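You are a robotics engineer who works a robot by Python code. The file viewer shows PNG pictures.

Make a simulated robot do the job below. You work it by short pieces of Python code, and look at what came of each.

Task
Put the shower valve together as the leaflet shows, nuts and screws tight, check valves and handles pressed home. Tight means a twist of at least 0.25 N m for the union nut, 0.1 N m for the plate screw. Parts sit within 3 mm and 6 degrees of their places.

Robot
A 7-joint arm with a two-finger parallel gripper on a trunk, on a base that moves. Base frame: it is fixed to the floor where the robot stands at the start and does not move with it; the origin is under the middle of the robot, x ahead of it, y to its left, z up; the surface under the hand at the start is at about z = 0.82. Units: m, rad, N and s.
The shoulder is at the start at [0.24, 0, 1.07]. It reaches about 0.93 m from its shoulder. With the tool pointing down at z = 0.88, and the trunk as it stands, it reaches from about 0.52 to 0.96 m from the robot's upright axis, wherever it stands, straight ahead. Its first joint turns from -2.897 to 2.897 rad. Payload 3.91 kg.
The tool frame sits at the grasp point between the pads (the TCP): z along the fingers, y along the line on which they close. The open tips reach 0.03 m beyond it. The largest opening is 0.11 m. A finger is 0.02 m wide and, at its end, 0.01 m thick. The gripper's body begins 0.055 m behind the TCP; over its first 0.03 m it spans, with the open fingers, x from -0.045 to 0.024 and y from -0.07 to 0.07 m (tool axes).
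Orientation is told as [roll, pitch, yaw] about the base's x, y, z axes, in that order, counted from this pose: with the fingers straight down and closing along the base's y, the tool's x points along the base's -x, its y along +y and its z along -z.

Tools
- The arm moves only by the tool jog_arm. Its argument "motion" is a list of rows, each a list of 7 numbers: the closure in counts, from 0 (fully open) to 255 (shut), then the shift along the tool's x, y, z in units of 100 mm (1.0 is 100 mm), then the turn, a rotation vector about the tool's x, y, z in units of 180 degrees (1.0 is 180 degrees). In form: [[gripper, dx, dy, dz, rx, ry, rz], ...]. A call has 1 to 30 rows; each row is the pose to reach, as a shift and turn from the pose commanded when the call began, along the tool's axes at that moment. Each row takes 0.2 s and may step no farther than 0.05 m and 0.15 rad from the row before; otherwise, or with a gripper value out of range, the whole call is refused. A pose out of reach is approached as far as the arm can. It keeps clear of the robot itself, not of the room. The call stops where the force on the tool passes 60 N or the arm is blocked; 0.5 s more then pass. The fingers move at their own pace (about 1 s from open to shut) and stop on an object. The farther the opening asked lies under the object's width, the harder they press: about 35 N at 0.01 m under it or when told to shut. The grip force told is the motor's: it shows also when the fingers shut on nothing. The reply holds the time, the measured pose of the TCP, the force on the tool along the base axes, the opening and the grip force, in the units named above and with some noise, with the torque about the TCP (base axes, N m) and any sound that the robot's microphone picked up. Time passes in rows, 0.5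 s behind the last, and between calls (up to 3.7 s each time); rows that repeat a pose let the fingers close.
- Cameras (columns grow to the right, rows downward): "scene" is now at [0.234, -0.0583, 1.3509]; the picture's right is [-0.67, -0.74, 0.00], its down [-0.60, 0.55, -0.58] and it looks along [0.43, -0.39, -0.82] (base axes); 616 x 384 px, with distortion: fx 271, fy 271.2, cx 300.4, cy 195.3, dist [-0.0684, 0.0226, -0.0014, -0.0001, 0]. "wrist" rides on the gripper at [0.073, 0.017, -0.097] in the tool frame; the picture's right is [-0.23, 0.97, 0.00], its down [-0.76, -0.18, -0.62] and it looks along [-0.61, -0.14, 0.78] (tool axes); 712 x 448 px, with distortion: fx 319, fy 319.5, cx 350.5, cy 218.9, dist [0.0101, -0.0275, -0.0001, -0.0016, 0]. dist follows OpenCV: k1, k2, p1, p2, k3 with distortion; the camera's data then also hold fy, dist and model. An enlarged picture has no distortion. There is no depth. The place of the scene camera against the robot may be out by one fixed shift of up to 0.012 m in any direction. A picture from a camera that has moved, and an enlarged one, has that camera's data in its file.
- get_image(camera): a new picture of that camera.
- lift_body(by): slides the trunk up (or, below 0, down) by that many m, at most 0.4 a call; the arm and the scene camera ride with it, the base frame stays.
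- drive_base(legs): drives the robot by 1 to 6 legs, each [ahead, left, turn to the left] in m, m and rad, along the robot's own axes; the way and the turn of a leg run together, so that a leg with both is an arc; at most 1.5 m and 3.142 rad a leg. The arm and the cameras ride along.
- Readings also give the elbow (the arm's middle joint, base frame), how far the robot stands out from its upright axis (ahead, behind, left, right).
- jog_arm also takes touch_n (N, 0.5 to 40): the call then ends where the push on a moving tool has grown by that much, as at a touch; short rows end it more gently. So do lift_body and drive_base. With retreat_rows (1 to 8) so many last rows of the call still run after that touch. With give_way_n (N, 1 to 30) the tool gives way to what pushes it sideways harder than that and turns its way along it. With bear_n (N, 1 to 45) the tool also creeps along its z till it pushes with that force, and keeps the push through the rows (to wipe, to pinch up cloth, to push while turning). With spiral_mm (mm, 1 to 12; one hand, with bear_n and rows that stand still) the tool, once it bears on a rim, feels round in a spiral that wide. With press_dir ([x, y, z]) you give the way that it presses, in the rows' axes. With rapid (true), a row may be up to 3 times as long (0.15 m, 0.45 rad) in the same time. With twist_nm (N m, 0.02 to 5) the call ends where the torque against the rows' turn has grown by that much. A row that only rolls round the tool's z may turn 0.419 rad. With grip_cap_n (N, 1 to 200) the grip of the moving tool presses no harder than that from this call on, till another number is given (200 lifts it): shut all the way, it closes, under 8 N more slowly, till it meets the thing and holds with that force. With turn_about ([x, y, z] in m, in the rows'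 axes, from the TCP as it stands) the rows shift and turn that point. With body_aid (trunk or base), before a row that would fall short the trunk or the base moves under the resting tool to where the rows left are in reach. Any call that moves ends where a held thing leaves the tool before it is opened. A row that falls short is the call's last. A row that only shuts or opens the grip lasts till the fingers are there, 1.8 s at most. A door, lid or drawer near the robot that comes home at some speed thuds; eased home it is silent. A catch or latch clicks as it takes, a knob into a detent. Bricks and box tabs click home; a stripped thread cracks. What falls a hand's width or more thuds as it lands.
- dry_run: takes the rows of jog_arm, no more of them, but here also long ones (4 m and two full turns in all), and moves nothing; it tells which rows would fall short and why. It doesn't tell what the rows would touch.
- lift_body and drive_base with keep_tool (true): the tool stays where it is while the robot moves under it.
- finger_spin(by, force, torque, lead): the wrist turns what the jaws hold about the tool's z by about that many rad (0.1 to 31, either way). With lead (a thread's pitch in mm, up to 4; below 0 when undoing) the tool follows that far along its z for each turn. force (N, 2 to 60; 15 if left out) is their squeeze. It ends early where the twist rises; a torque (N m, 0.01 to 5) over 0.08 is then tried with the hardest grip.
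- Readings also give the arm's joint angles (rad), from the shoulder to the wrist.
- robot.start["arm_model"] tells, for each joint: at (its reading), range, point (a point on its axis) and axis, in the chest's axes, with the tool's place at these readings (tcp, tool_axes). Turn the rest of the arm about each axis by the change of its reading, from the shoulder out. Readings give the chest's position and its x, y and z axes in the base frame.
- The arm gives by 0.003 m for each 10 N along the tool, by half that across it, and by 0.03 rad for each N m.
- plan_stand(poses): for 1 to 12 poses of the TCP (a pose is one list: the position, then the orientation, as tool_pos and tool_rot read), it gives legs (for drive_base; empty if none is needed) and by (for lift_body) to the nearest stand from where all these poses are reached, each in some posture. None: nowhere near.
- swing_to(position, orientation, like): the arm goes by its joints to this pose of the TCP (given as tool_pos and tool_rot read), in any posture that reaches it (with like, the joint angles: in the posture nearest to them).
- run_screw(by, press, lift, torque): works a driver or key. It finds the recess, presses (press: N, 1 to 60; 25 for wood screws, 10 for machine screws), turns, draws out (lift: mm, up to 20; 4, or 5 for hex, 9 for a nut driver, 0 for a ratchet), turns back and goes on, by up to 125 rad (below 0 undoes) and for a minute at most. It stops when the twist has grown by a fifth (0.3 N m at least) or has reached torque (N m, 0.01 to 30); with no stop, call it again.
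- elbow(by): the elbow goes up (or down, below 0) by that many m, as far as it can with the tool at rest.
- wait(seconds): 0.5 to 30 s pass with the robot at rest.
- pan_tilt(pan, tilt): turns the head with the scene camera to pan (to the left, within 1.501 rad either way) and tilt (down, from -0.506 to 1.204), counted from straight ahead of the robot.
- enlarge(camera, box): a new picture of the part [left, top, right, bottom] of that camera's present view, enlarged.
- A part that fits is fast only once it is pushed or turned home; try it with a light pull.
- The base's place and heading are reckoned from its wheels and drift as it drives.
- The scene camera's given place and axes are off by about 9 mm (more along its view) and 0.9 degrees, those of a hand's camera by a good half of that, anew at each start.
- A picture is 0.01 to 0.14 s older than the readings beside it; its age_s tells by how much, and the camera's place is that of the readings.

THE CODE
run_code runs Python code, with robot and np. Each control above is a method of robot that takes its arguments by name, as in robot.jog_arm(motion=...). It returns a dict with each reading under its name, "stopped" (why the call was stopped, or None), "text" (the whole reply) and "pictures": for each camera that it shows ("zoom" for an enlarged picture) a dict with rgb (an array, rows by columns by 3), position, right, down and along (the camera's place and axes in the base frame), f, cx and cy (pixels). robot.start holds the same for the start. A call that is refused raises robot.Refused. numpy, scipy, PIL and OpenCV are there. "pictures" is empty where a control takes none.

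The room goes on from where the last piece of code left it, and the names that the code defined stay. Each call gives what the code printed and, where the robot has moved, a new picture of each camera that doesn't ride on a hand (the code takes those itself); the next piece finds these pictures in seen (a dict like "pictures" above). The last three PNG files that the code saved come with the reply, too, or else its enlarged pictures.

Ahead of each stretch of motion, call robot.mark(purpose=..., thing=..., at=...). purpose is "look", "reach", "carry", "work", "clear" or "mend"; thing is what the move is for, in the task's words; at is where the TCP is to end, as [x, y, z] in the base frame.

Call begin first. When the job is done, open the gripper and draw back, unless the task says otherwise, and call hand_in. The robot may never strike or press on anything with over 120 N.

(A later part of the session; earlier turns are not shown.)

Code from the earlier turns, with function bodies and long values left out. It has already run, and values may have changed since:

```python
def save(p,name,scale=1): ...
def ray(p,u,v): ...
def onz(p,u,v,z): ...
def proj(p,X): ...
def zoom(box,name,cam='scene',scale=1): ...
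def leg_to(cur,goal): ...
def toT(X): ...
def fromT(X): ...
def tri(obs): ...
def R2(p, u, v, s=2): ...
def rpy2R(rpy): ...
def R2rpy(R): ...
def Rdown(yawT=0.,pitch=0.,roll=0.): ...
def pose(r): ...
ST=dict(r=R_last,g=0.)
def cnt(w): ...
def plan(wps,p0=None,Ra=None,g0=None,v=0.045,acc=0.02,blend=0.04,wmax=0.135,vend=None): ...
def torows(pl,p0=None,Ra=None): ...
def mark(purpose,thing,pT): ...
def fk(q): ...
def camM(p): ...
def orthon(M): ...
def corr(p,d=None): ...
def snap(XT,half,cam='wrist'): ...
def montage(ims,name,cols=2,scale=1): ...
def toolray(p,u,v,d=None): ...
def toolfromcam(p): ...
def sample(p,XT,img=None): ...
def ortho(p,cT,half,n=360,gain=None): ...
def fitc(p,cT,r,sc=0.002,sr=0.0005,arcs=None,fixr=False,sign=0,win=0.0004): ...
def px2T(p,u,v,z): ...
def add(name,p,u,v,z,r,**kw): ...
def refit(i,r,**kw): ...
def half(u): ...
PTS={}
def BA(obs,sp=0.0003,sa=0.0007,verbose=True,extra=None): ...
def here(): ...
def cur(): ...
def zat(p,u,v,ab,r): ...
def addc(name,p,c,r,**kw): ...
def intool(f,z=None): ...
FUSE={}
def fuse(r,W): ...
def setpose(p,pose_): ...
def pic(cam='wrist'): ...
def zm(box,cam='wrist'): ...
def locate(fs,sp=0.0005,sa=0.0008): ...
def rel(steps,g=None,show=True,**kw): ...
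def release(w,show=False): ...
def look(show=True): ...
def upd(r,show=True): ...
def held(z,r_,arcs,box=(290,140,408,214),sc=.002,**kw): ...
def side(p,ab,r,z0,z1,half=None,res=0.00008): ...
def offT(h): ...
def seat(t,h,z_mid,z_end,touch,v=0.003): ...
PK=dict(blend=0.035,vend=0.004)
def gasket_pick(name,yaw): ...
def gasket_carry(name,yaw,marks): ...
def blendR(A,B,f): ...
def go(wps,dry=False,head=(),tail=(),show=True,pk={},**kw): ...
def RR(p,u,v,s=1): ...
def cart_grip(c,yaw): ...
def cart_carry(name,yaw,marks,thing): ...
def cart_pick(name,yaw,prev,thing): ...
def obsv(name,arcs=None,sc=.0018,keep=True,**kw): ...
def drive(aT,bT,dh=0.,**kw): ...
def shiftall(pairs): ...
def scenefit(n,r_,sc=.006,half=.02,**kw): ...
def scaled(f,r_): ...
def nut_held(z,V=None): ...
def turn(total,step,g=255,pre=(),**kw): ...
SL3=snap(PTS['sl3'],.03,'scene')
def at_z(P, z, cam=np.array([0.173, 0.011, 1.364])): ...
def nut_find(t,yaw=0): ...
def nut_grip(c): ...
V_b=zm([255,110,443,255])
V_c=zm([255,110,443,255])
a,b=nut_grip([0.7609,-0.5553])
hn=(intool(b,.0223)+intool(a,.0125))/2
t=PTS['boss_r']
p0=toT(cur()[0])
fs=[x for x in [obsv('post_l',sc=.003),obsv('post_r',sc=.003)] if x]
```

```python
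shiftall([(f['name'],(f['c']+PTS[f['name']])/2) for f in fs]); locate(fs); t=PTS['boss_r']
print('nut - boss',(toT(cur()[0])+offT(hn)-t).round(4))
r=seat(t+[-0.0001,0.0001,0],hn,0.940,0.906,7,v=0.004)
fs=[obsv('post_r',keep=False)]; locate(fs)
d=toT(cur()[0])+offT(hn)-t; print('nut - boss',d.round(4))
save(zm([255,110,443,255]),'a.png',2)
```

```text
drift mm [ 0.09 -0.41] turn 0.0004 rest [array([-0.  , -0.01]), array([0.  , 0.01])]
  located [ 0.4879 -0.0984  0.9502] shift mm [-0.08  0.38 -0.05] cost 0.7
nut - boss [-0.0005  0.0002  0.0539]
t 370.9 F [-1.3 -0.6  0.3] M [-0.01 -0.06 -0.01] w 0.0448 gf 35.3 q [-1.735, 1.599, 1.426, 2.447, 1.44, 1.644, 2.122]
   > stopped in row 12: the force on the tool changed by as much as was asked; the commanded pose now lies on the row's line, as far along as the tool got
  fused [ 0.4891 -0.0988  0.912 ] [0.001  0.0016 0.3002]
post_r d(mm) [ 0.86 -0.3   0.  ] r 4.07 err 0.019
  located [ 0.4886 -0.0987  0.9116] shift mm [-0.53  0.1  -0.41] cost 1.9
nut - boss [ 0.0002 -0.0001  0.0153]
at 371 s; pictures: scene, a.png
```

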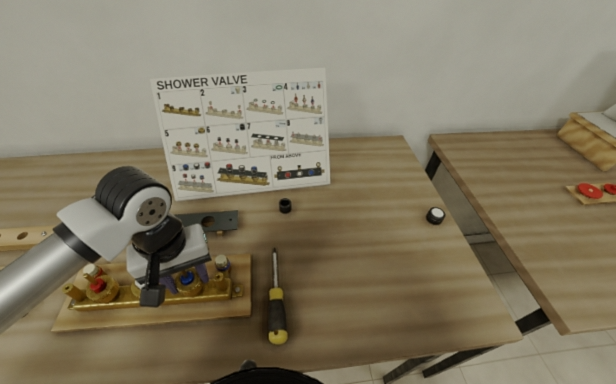

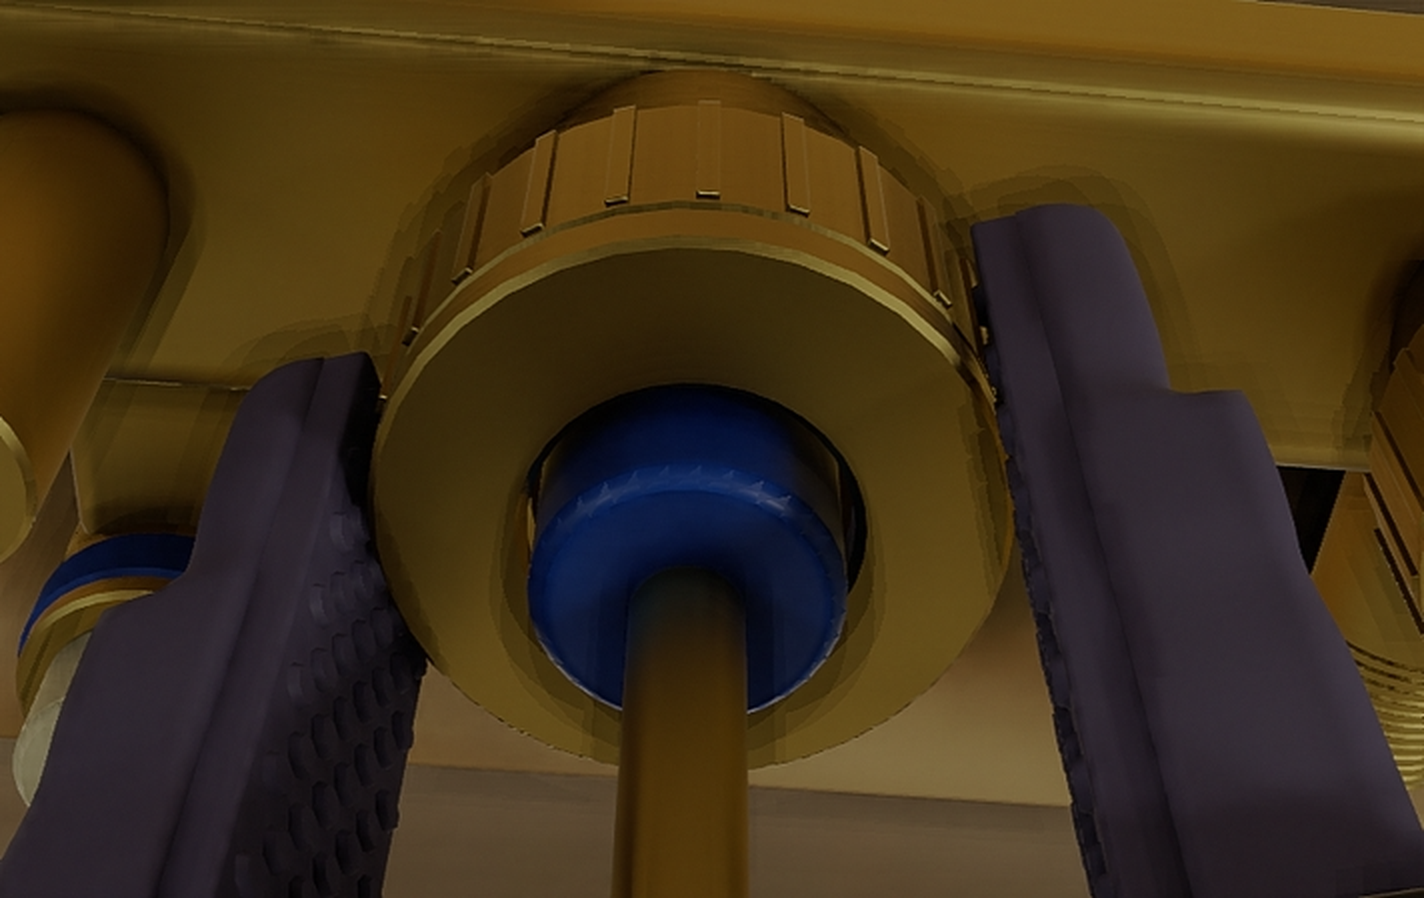

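```python
mark('work','union nut',toT(cur()[0])-[0,0,.0052])
r=robot.finger_spin(by=16,force=35,torque=0.4,lead=1.5); upd(r); look(); ST['Rc']=cur()[1]; ST['g']=cnt(r['gripper_width'])
print('stopped:',r['stopped'],[l for l in r['text'].split('\n') if l.startswith('joints allow')])
fs=[obsv('post_r',keep=False)]; locate(fs)
a,b=nut_held(.013)
def on_axis(f,name):
    pt,Rt=FUSE[f['p']['stop']][:2]; dp=toT(cur()[0]-pt)
    o=toT(corr(f['p'])['position'])+dp; dvec=f['c']+dp-o; s=((PTS[name]-o)[:2]@dvec[:2])/(dvec[:2]@dvec[:2]); print('  on the axis',(o+dvec*s).round(4),'r',round(f['r']*s,5)); return o+dvec*s
on_axis(b,'boss_r'); print(scaled(b,.0223))
save(ST['wrist'],'a.png',2)
```

```text
t 430.9 F [-0.1  0.3  0. ] M [ 0.    0.   -0.03] w 0.0682 gf 0.0 q [-1.705, 1.452, 1.386, 2.447, 1.506, 1.789, 2.281]
   > mean force: [0.19, -0.32, -0.06]
   > fingers rolled: 16.005
   > strokes: 6
  fused [ 0.4897 -0.0994  0.9078] [0.0072 0.0049 0.1232]
stopped: None []
post_r d(mm) [ 0.65 -1.06  0.  ] r 4.02 err 0.019
  located [ 0.4895 -0.0987  0.9072] shift mm [-0.26  0.7  -0.53] cost 3.2
  nut inner 0.01258 [-0.0009 -0.0003  0.013 ] 0.01 outer 0.02232 [-0.0006 -0.0003  0.013 ] 0.015
  on the axis [ 0.4892 -0.0987  0.8954] r 0.02209
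[ 0.49019667 -0.09947514  0.89484974]
at 431 s; pictures: scene, a.png
```

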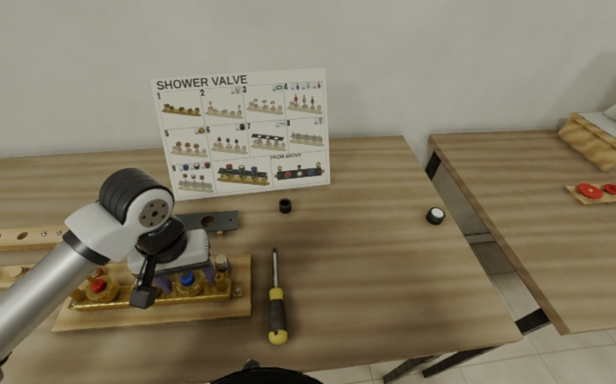

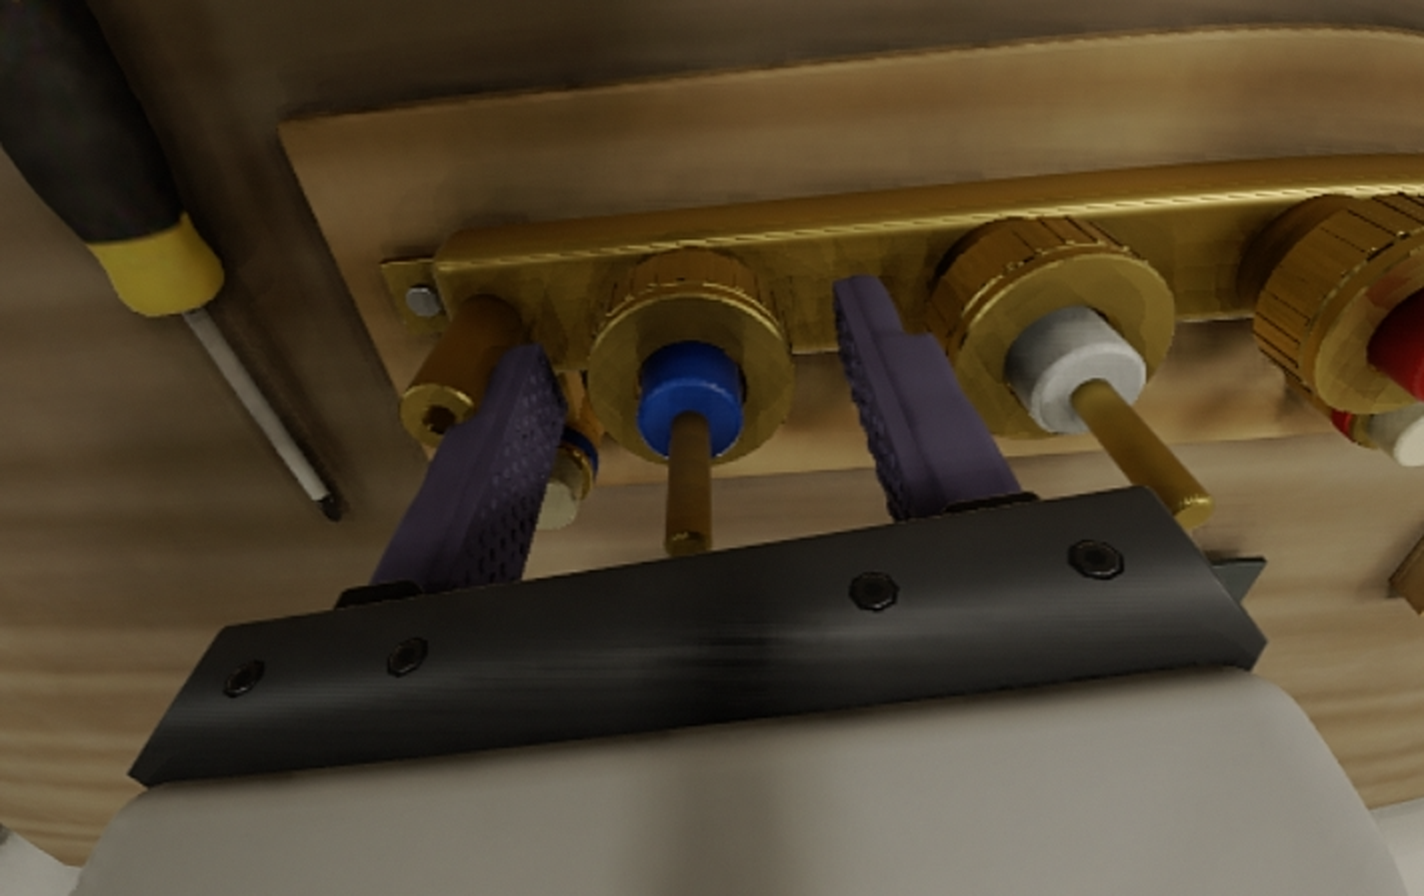

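```python
Vm=snap([PTS['boss_c'][0],PTS['boss_c'][1],0.895],.03)
fm=fitc(Vm,[PTS['boss_c'][0],PTS['boss_c'][1],0.8942],.0223,sr=.0002,sc=.003,arcs=[(150,330)],win=.00012); print('middle nut'); on_axis(fm,'boss_c')
r=rel([(-.0003,0,0,255)])
V_a=zm([255,110,443,255])
r=turn(0.60,0.03,twist_nm=0.42)
V_b=zm([255,110,443,255]); montage([V_a,V_b,fm['im']],'a.png',2)
```

```text
middle nut
  on the axis [ 0.4902 -0.0185  0.8926] r 0.02247
t 432.4 F [0.2 3.1 0.3] M [-0.06 -0.06 -0.04] w 0.045 gf 34.4 q [-1.712, 1.501, 1.393, 2.447, 1.48, 1.749, 2.281]
  fused [ 0.4892 -0.0994  0.9067] [0.008  0.0062 0.1245]
t 436.7 F [-0.   4.1  0.7] M [-0.03 -0.05  0.02] w 0.0451 gf 35.0 q [-1.723, 1.536, 1.412, 2.45, 1.477, 1.705, 2.88]
  fused [ 0.4889 -0.0989  0.9065] [ 0.0079  0.0053 -0.4695]
at 437 s; pictures: scene, a.png
```

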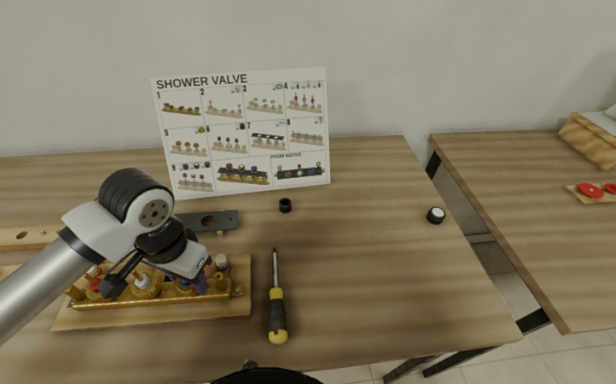

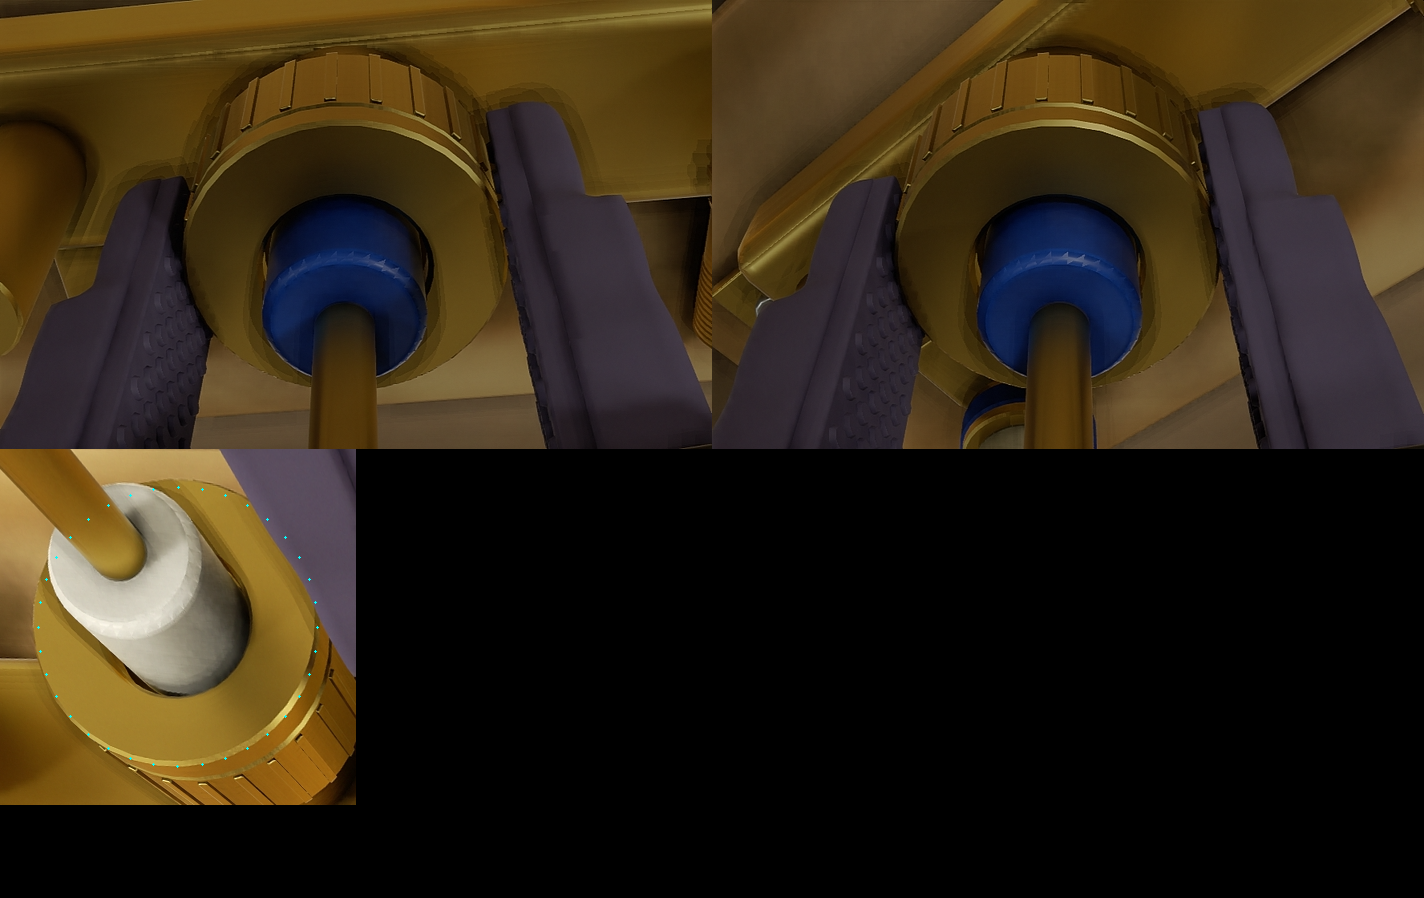

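```python
r=robot.finger_spin(by=7,force=35,torque=0.4,lead=1.5); upd(r); look(); ST['Rc']=cur()[1]; ST['g']=cnt(r['gripper_width'])
print('stopped:',r['stopped'])
save(ST['wrist'],'a.png',2)
a,b=nut_held(.0135); print(scaled(b,.0223))
```

```text
t 470.9 F [ 0.2 -0.7 -0.4] M [-0.02 -0.03  0.02] w 0.0686 gf 0.0 q [-1.745, 1.672, 1.47, 2.449, 1.429, 1.557, 1.557]
   > mean force: [0.22, 0.18, 0.07]
   > fingers rolled: 5.044
   > strokes: 4
   > stopped: the twist at the wrist rose to the torque asked for
  fused [ 0.4893 -0.0987  0.9045] [2.000e-04 0.000e+00 8.757e-01]
stopped: the twist at the wrist rose to the torque asked for
  nut inner 0.01266 [-0.0021 -0.0008  0.0135] 0.011 outer 0.02227 [-0.0014 -0.0006  0.0135] 0.036
[ 0.4907565  -0.09791745  0.89079619]
at 471 s; pictures: scene, a.png
```

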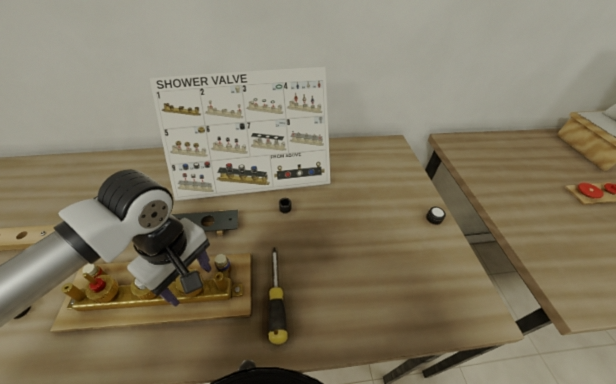

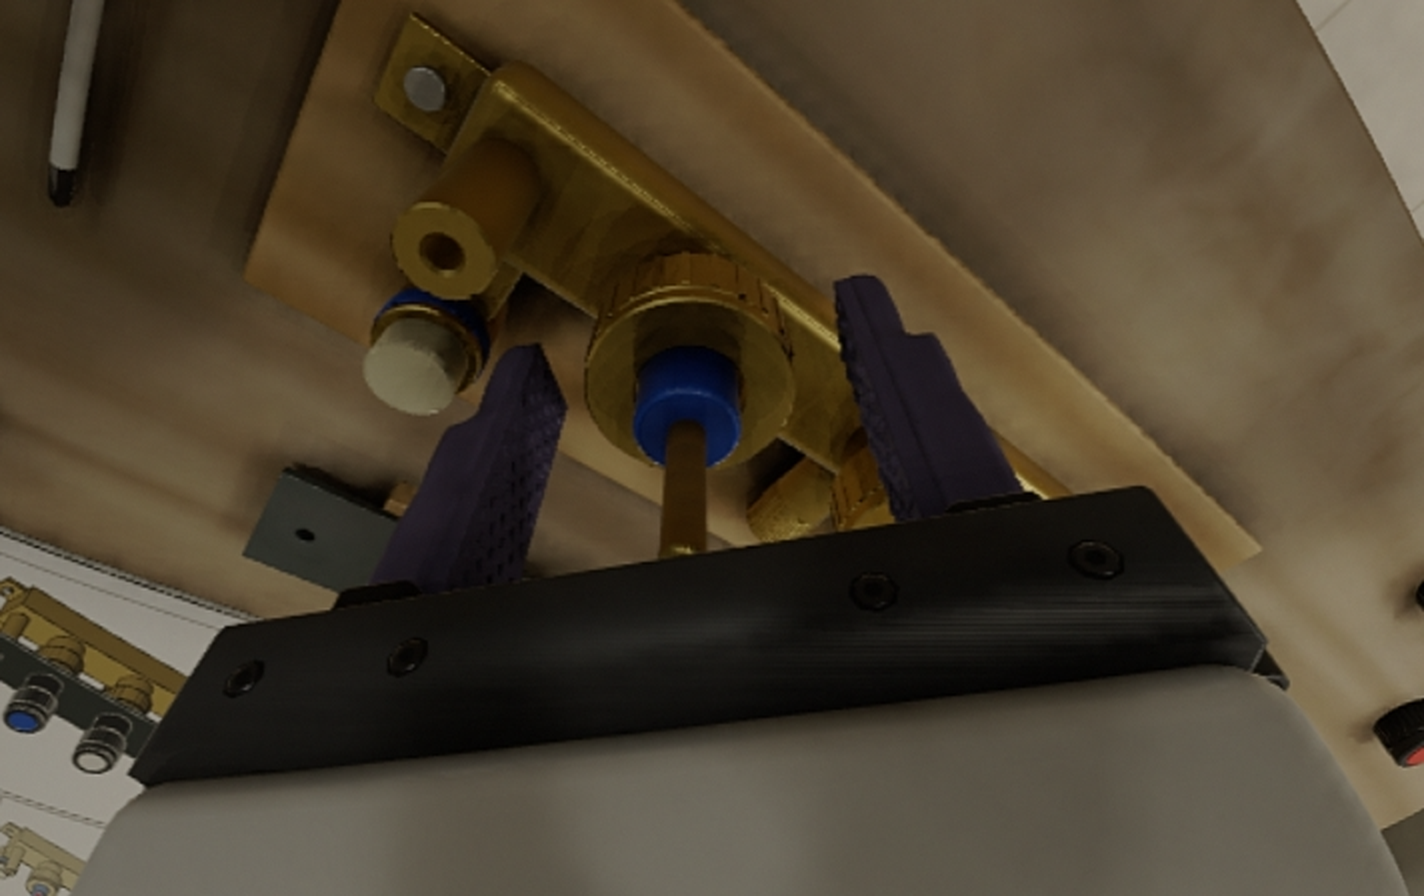

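```python
c=px2T(SL3,921-616,187,.845); f=fitc(SL3,c,.0155,sr=.001,sc=.002,arcs=[(-90,90)]); print(f['c'].round(4),f['r'])
montage([f['im'],side(SL3,f['c'],f['r'],.812,.852)],'b.png')
t=np.array([f['c'][0]-.001,f['c'][1]+.0003,0.845]); PTS['sl3']=t; p0=toT(cur()[0])
mark('clear','union nut',[p0[0],p0[1],0.985])
mark('reach','sleeve',[t[0],t[1],0.856])
go([([p0[0],p0[1],0.995],Rdown(0.75)),([t[0]-.005,t[1]+.005,0.96],Rdown(0.2),cnt(.048)),([t[0],t[1],0.884],)],pk=dict(blend=0.025,vend=0.004))
save(ST['wrist'],'a.png',2)
pic('scene'); NA=snap([0.49,0.03,0.895],.055,'scene'); NB=snap([0.49,-0.06,0.895],.055,'scene'); montage([NA,NB],'c.png',2)
```

```text
[ 0.7012 -0.2907  0.845 ] 0.015840420305753965
t 473.8 F [-0.9 -0.8  0.2] M [-0.02 -0.02 -0.02] w 0.0476 gf 0.0 q [-0.855, 1.679, 1.6, 1.88, 1.477, 1.508, 1.92]
  fused [ 0.6999 -0.2906  0.8837] [-0.0005 -0.0018  0.2017]
at 474 s; pictures: scene, b.png, a.png, c.png
```

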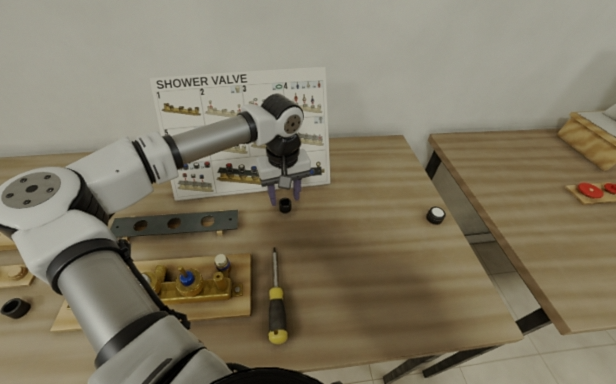

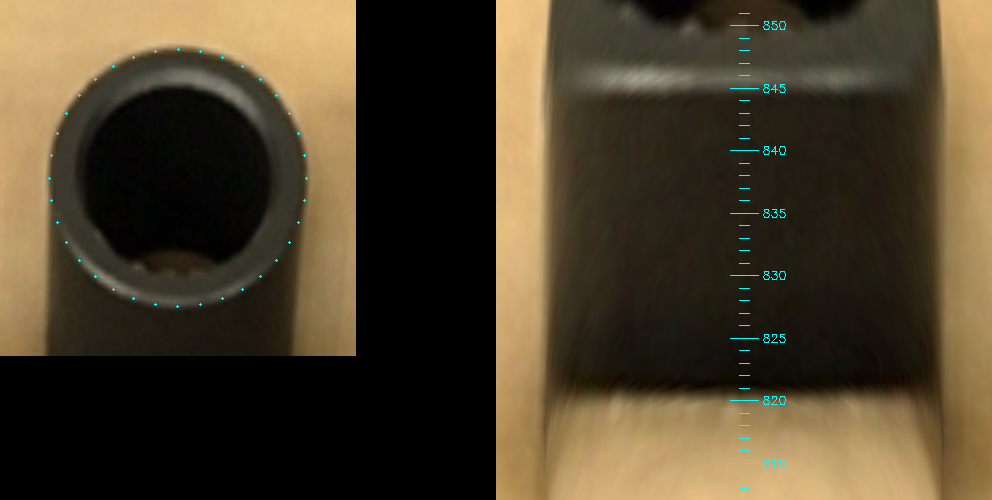

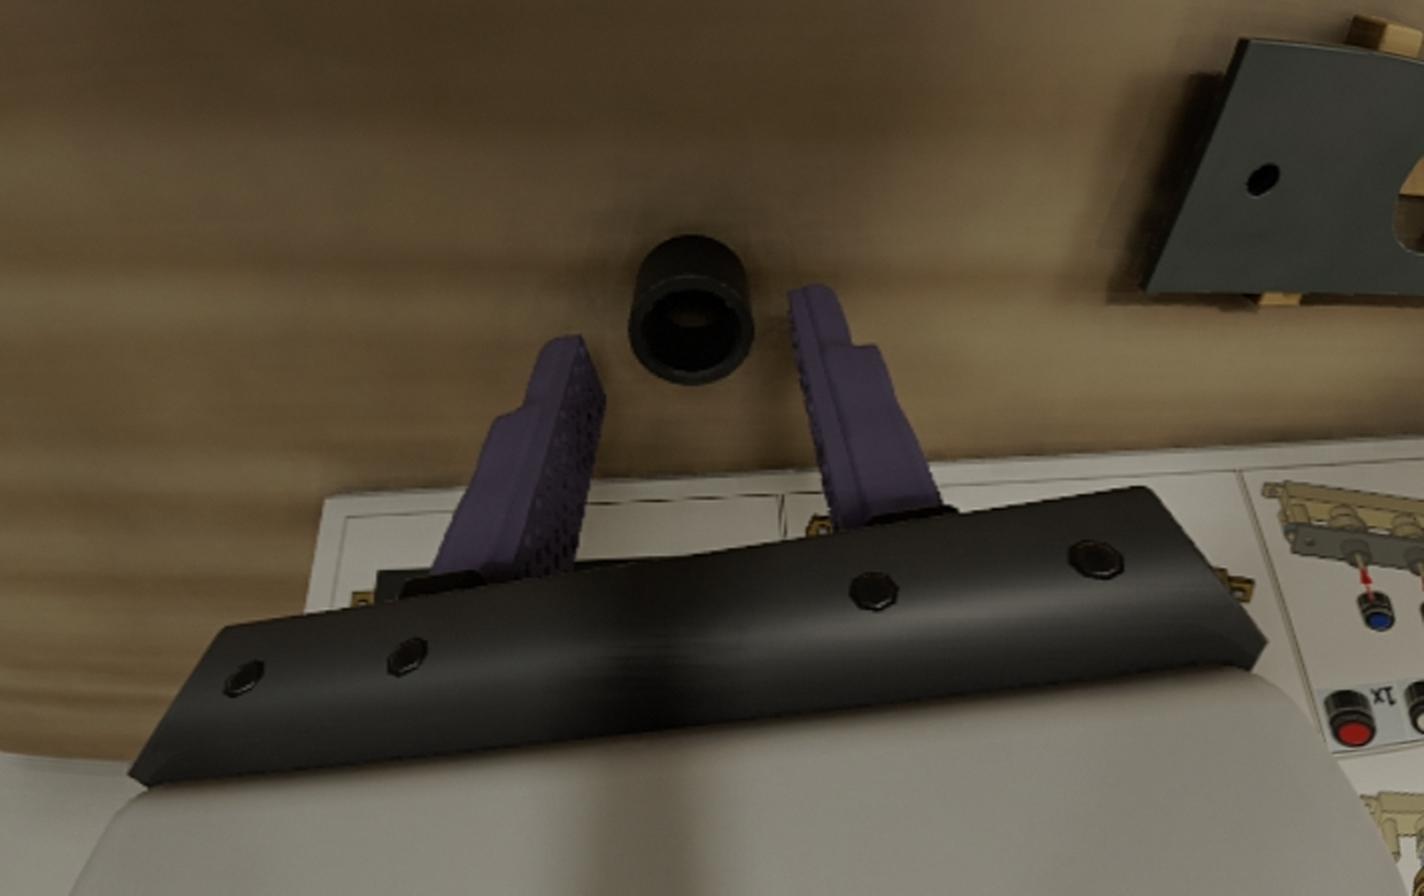

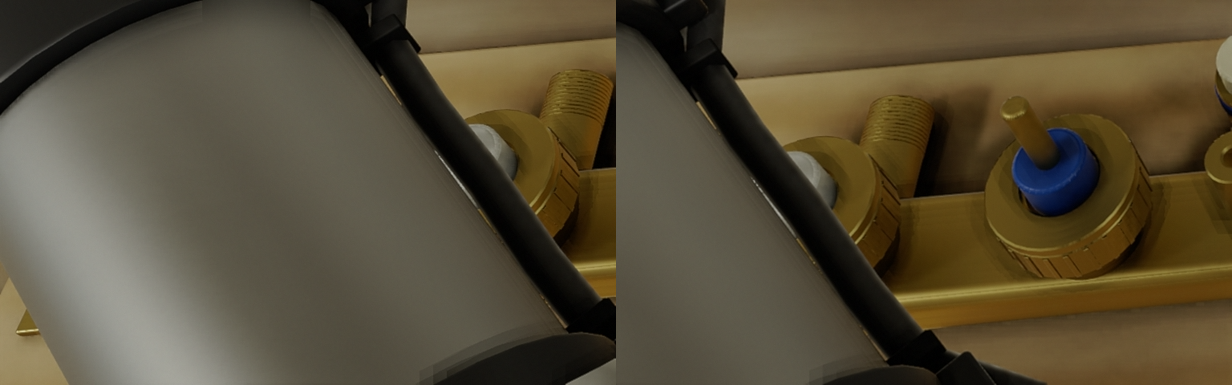

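```python
def sleeve_fit(V,c,yaw,sc=.004):
    y=np.degrees(yaw)
    a=fitc(V,[c[0],c[1],c[2]],.016,sr=.0003,sc=sc,arcs=[(-85+y,85+y)],sign=1,win=.0002)
    b=fitc(V,[a['c'][0],a['c'][1],c[2]-.0245],.016,sr=.0003,sc=.002,arcs=[(110+y,250+y)],sign=1,win=.0002)
    print(' sleeve top',a['c'].round(4),round(a['r'],5),round(a['err'],3),'foot',b['c'].round(4),round(b['r'],5),round(b['err'],3)); return a,b
a,b=sleeve_fit(snap(t-[0,0,.012],.03),[t[0],t[1],0.8445],0.2)
montage([a['im'],b['im']],'b.png')
```

```text
sleeve top [ 0.7011 -0.291   0.8445] 0.01602 0.026 foot [ 0.7013 -0.291   0.82  ] 0.01598 0.012
at 474 s; pictures: b.png
```

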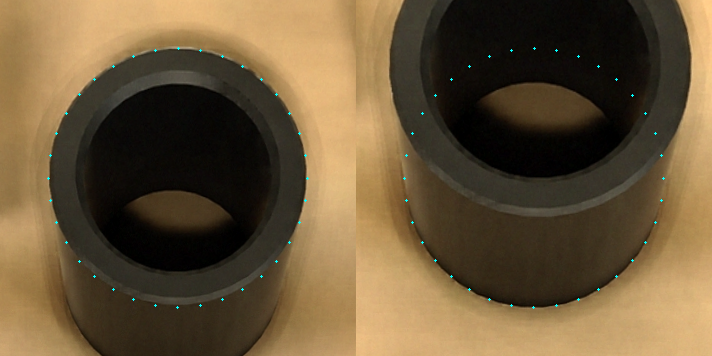

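```python
def sleeve_grip(c,yaw):
    r=go([([c[0],c[1],0.856],None,cnt(0.042))],tail=(cnt(0.023),),pk=dict(acc=0.008,vend=0.003))
    assert 0.029<r['gripper_width']<0.033
    y=np.degrees(yaw); V=zm([265,120,433,255]); p=toT(cur()[0])
    a=fitc(V,[p[0],p[1],0.8445],.016,sr=.0002,sc=.0025,arcs=[(-50+y,50+y)],sign=1,win=.0002,fixr=True)
    b=fitc(V,[p[0],p[1],0.820],.016,sr=.0002,sc=.0025,arcs=[(130+y,230+y)],sign=1,win=.0002,fixr=True)
    print('  held',intool(a).round(4),intool(b).round(4)); return a,b
def sleeve_carry(name,marks,yaw=0.3,via=None):
    t=PTS[name]; p0=toT(cur()[0])
    mark('carry','sleeve',[t[0],t[1],0.930])
    go([([p0[0],p0[1],1.0],)]+(via or [])+[([t[0],t[1],1.005],Rdown(yaw)),([t[0],t[1],0.957],)],pk=PK)
    fs=[x for x in [obsv(m,sc=.0025) for m in marks] if x]; locate(fs); return fs
a,b=sleeve_grip((a['c']+b['c'])/2,0.2); hs=intool(b); hs[:2]=(hs[:2]+intool(a)[:2])/2
fs=sleeve_carry('boss_r',['post_l','post_r']); t=PTS['boss_r']
print('sleeve foot - boss',(toT(cur()[0])+offT(hs)-t).round(4))
save(ST['wrist'],'a.png',2)
ims=[]
for n in ('boss_l','boss_c','boss_r'):
    c=np.array([PTS[n][0],PTS[n][1],0.8938]); V=snap(c,.03); o=toT(corr(V)['position']); az=np.degrees(np.arctan2(o[1]-c[1],o[0]-c[0]))
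    fm=fitc(V,c,.0223,sr=.0001,sc=.002,arcs=[(az-60,az+60)],win=.0001,fixr=True); print(n); on_axis(fm,n)
    ims.append(side(V,PTS[n],.023,.868,.905,half=.014))
montage(ims,'b.png',3)
```

```text
t 475.6 F [ 0.3 -0.2 -0.6] M [ 0.02  0.03 -0.01] w 0.0309 gf 28.9 q [-0.848, 1.646, 1.649, 1.874, 1.524, 1.473, 1.918]
  fused [ 0.702  -0.2901  0.8559] [ 1.000e-04 -2.300e-03  2.018e-01]
  held [ 0.0006 -0.0003  0.0114] [ 0.0005 -0.0002  0.0359]
t 478.7 F [-0.3  0.1  0.1] M [ 0.01 -0.01 -0.02] w 0.0309 gf 28.8 q [-1.742, 1.707, 1.302, 2.416, 1.279, 1.646, 2.136]
  fused [ 0.4886 -0.0987  0.9576] [0.0018 0.     0.3027]
post_l d(mm) [0.81 0.32 0.  ] r 4.06 err 0.013
post_r d(mm) [0.44 0.15 0.  ] r 4.08 err 0.007
  located [ 0.4881 -0.0988  0.9576] shift mm [-0.51 -0.13 -0.05] cost 2.5
sleeve foot - boss [-0.0016 -0.0006  0.0376]
boss_l
  on the axis [0.4912 0.0615 0.8928] r 0.02243
boss_c
  on the axis [ 0.4902 -0.0185  0.8924] r 0.02248
boss_r
  on the axis [ 0.4892 -0.0986  0.8942] r 0.02224
at 479 s; pictures: scene, a.png, b.png
```

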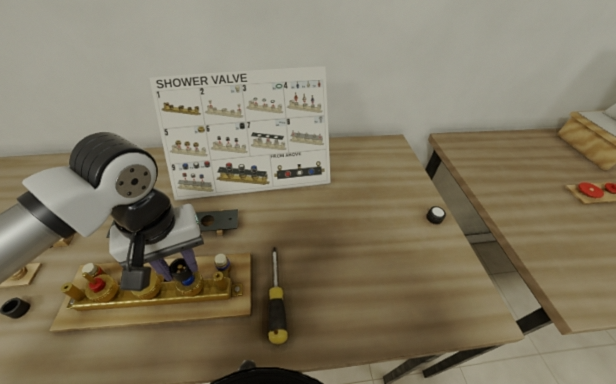

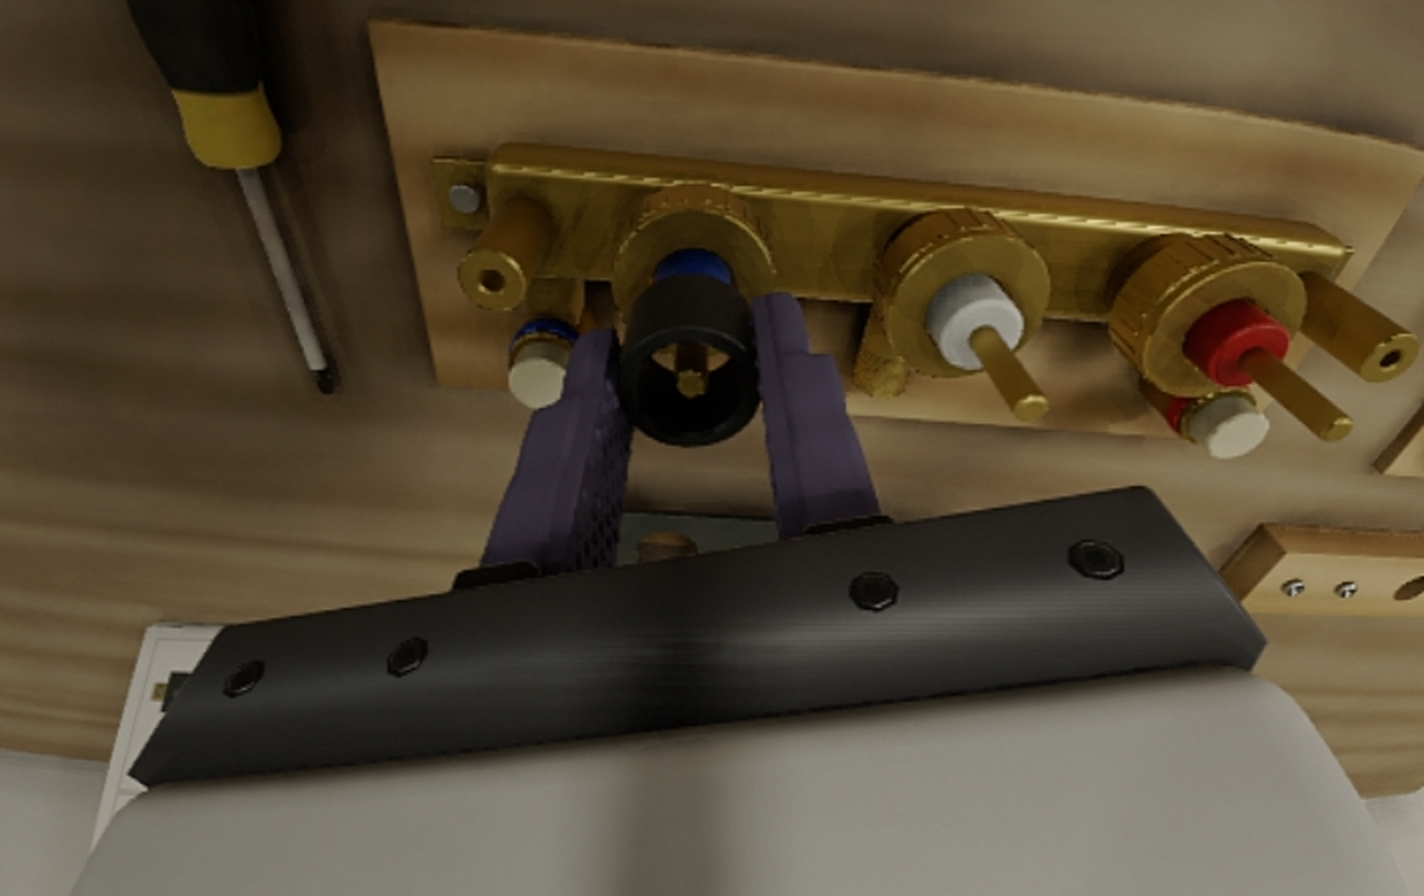

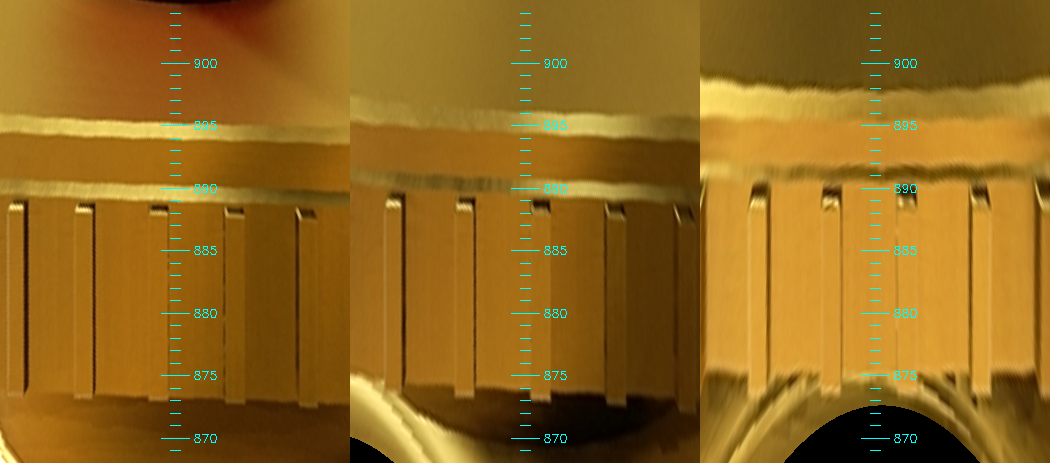

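```python
r=seat(t+[-0.0001,0,0],hs,0.951,0.926,4,v=0.004)
fs=[obsv('post_r',keep=False)]; locate(fs)
d=toT(cur()[0])+offT(hs)-t; print('sleeve foot - boss',d.round(4),'foot z',round(d[2]+t[2],4))
save(zm([255,110,443,255]),'a.png',2)
```

```text
t 481.0 F [ 0.2 -0.2  0.3] M [-0.02 -0.   -0.01] w 0.0309 gf 28.9 q [-1.738, 1.676, 1.381, 2.429, 1.358, 1.616, 2.131]
   > stopped in row 9: the force on the tool changed by as much as was asked; the commanded pose now lies on the row's line, as far along as the tool got
  fused [ 0.4907 -0.0979  0.9309] [1.600e-03 1.000e-04 3.035e-01]
post_r d(mm) [0.83 0.08 0.  ] r 4.09 err 0.006
  located [ 0.4901 -0.0981  0.9306] shift mm [-0.63 -0.19 -0.28] cost 2.0
sleeve foot - boss [0.0004 0.0001 0.0106] foot z 0.8948
at 481 s; pictures: scene, a.png
```

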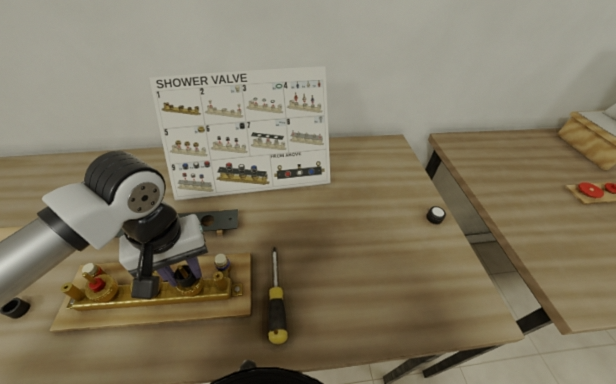

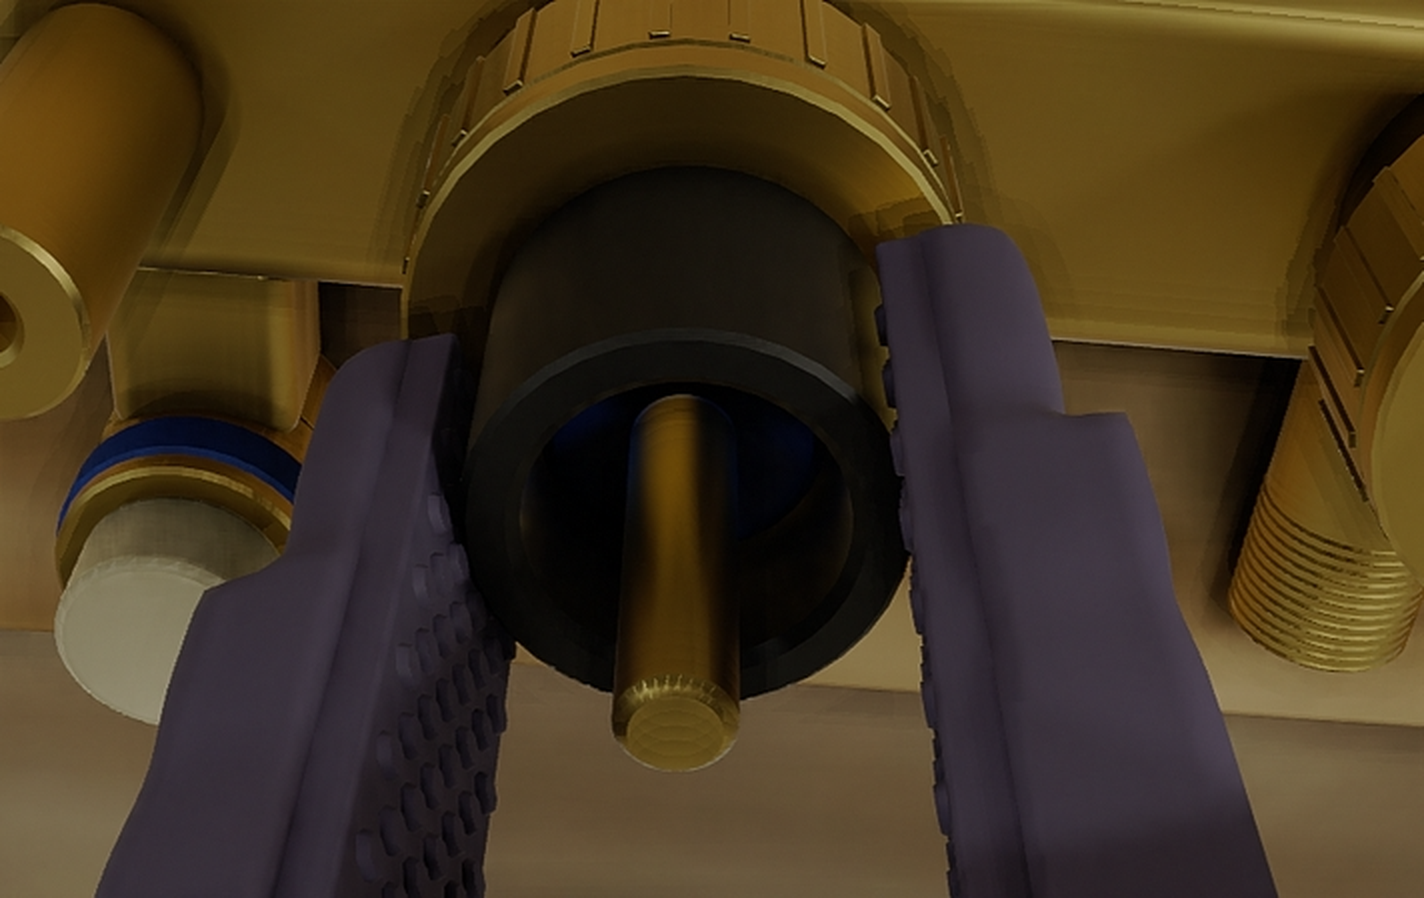

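```python
def sleeve_reach(name,yaw):
    t=PTS[name]; p0=toT(cur()[0])
    mark('clear','sleeve',[p0[0],p0[1],0.98]); release(0.048)
    mark('reach','sleeve',[t[0],t[1],0.856])
    go([([p0[0],p0[1],1.005],),([t[0],t[1],0.965],Rdown(yaw)),([t[0],t[1],0.882],)],pk=dict(blend=0.028,vend=0.004))
    return sleeve_fit(snap(t-[0,0,.012],.03),[t[0],t[1],0.8445],yaw,sc=.005)
print(PTS['sl2'],PTS['sl1'])
a,b=sleeve_reach('sl2',0.65)
save(ST['wrist'],'a.png',2); montage([a['im'],b['im']],'b.png')
```

```text
[0.77669511 0.14947312 0.845     ] [0.49071973 0.24880753 0.845     ]
   > mean force: [-0.05, 0.01, 0.46]
t 485.1 F [-0.1 -0.1  0. ] M [-0.04 -0.    0.  ] w 0.0479 gf 0.1 q [-1.045, 1.606, 1.585, 0.848, 1.538, 1.587, 2.691]
  fused [0.7766 0.1492 0.8813] [0.0037 0.0016 0.6466]
 sleeve top [0.7784 0.1505 0.8445] 0.01597 0.018 foot [0.7785 0.1506 0.82  ] 0.01601 0.008
at 485 s; pictures: scene, a.png, b.png
```

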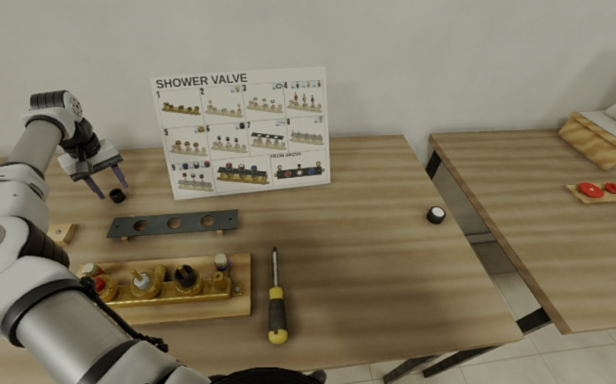

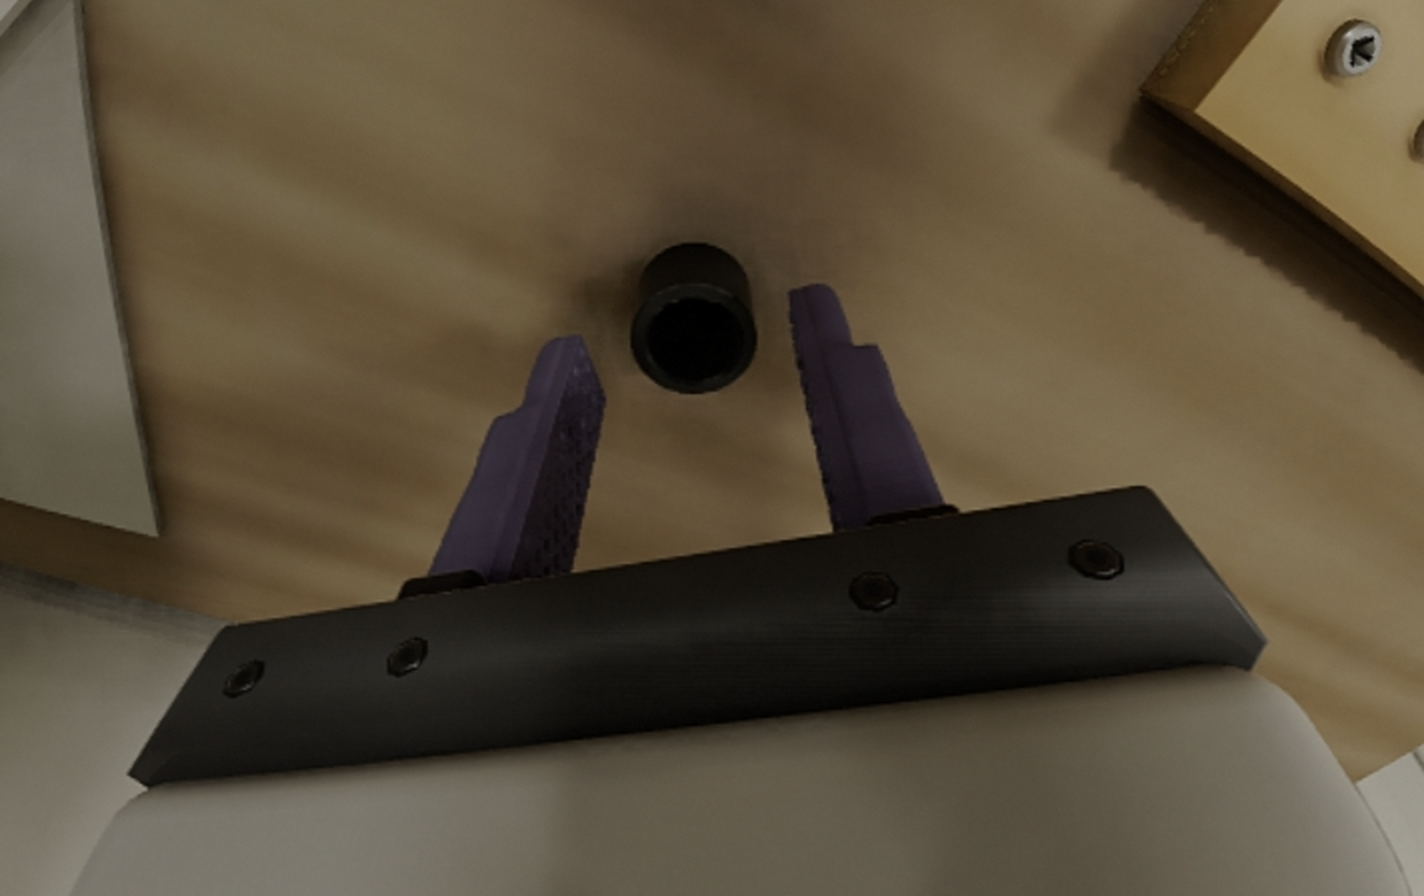

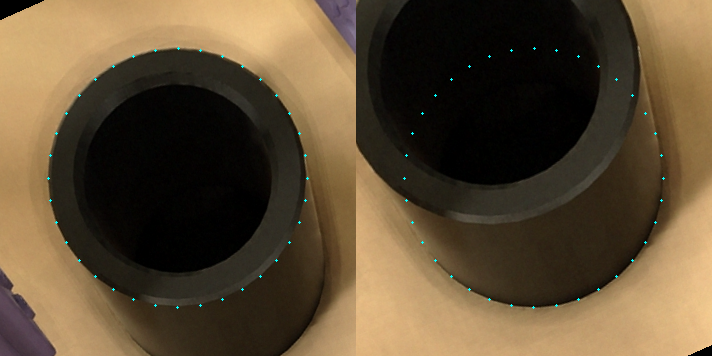

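```python
pic('scene'); PL=zm([100,193,175,257],'scene'); PR=zm([170,190,245,254],'scene'); SCR=zm([594,0,712,74])
a,b=sleeve_grip((a['c']+b['c'])/2,0.65); hs=intool(b); hs[:2]=(hs[:2]+intool(a)[:2])/2
p0=toT(cur()[0]); t=PTS['boss_c']
mark('carry','sleeve',[t[0],t[1],0.930])
go([([p0[0]-.004,p0[1]-.003,0.95],),([p0[0]-.11,p0[1]-.06,1.005],),([t[0],t[1],1.005],Rdown(0.3)),([t[0],t[1],0.957],)],pk=PK)
fs=[x for x in [obsv(m,sc=.0025) for m in ('post_l','post_r')] if x]; locate(fs)
print('sleeve foot - boss',(toT(cur()[0])+offT(hs)-t).round(4))
r=seat(t+[-0.0002,-0.0002,0],hs,0.951,0.926,4,v=0.004)
fs=[obsv('post_r',keep=False),obsv('post_l',keep=False)]; locate(fs)
d=toT(cur()[0])+offT(hs)-t; print('sleeve foot - boss',d.round(4),'foot z',round(d[2]+t[2],4))
save(ST['wrist'],'a.png',2); save(SCR,'b.png',2)
```

```text
t 487.5 F [-0.4  0.6  0.2] M [ 0.05 -0.01 -0.01] w 0.0302 gf 21.0 q [-1.038, 1.573, 1.6, 0.834, 1.553, 1.553, 2.698]
  fused [0.778  0.1506 0.856 ] [0.0043 0.0014 0.6467]
  held [-0.0004 -0.0002  0.0115] [-0.0006 -0.0002  0.036 ]
t 490.5 F [0.5 0.5 0.4] M [ 0.04 -0.01  0.  ] w 0.0302 gf 20.8 q [-1.869, 1.731, 1.354, 2.274, 1.309, 1.628, 2.412]
  fused [ 0.4907 -0.0187  0.9572] [-0.0004 -0.0025  0.2982]
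post_l d(mm) [0.64 0.2  0.  ] r 4.05 err 0.015
post_r d(mm) [0.39 1.   0.  ] r 4.03 err 0.018
  located [ 0.49   -0.0192  0.9577] shift mm [-0.71 -0.52  0.44] cost 4.3
sleeve foot - boss [ 0.0006 -0.0009  0.0375]
t 492.8 F [0.8 0.4 1.6] M [0.02 0.02 0.01] w 0.0302 gf 21.4 q [-1.871, 1.7, 1.419, 2.292, 1.375, 1.597, 2.41]
   > stopped in row 9: the force on the tool changed by as much as was asked; the commanded pose now lies on the row's line, as far along as the tool got
  fused [ 0.4899 -0.0177  0.9308] [ 0.0003 -0.0028  0.2978]
post_r d(mm) [0.41 0.71 0.  ] r 4.06 err 0.01
post_l d(mm) [0.43 0.53 0.  ] r 4.07 err 0.011
  located [ 0.4894 -0.0183  0.9309] shift mm [-0.45 -0.57  0.08] cost 2.1
sleeve foot - boss [0.     0.0001 0.0108] foot z 0.8949
at 493 s; pictures: scene, a.png, b.png
```

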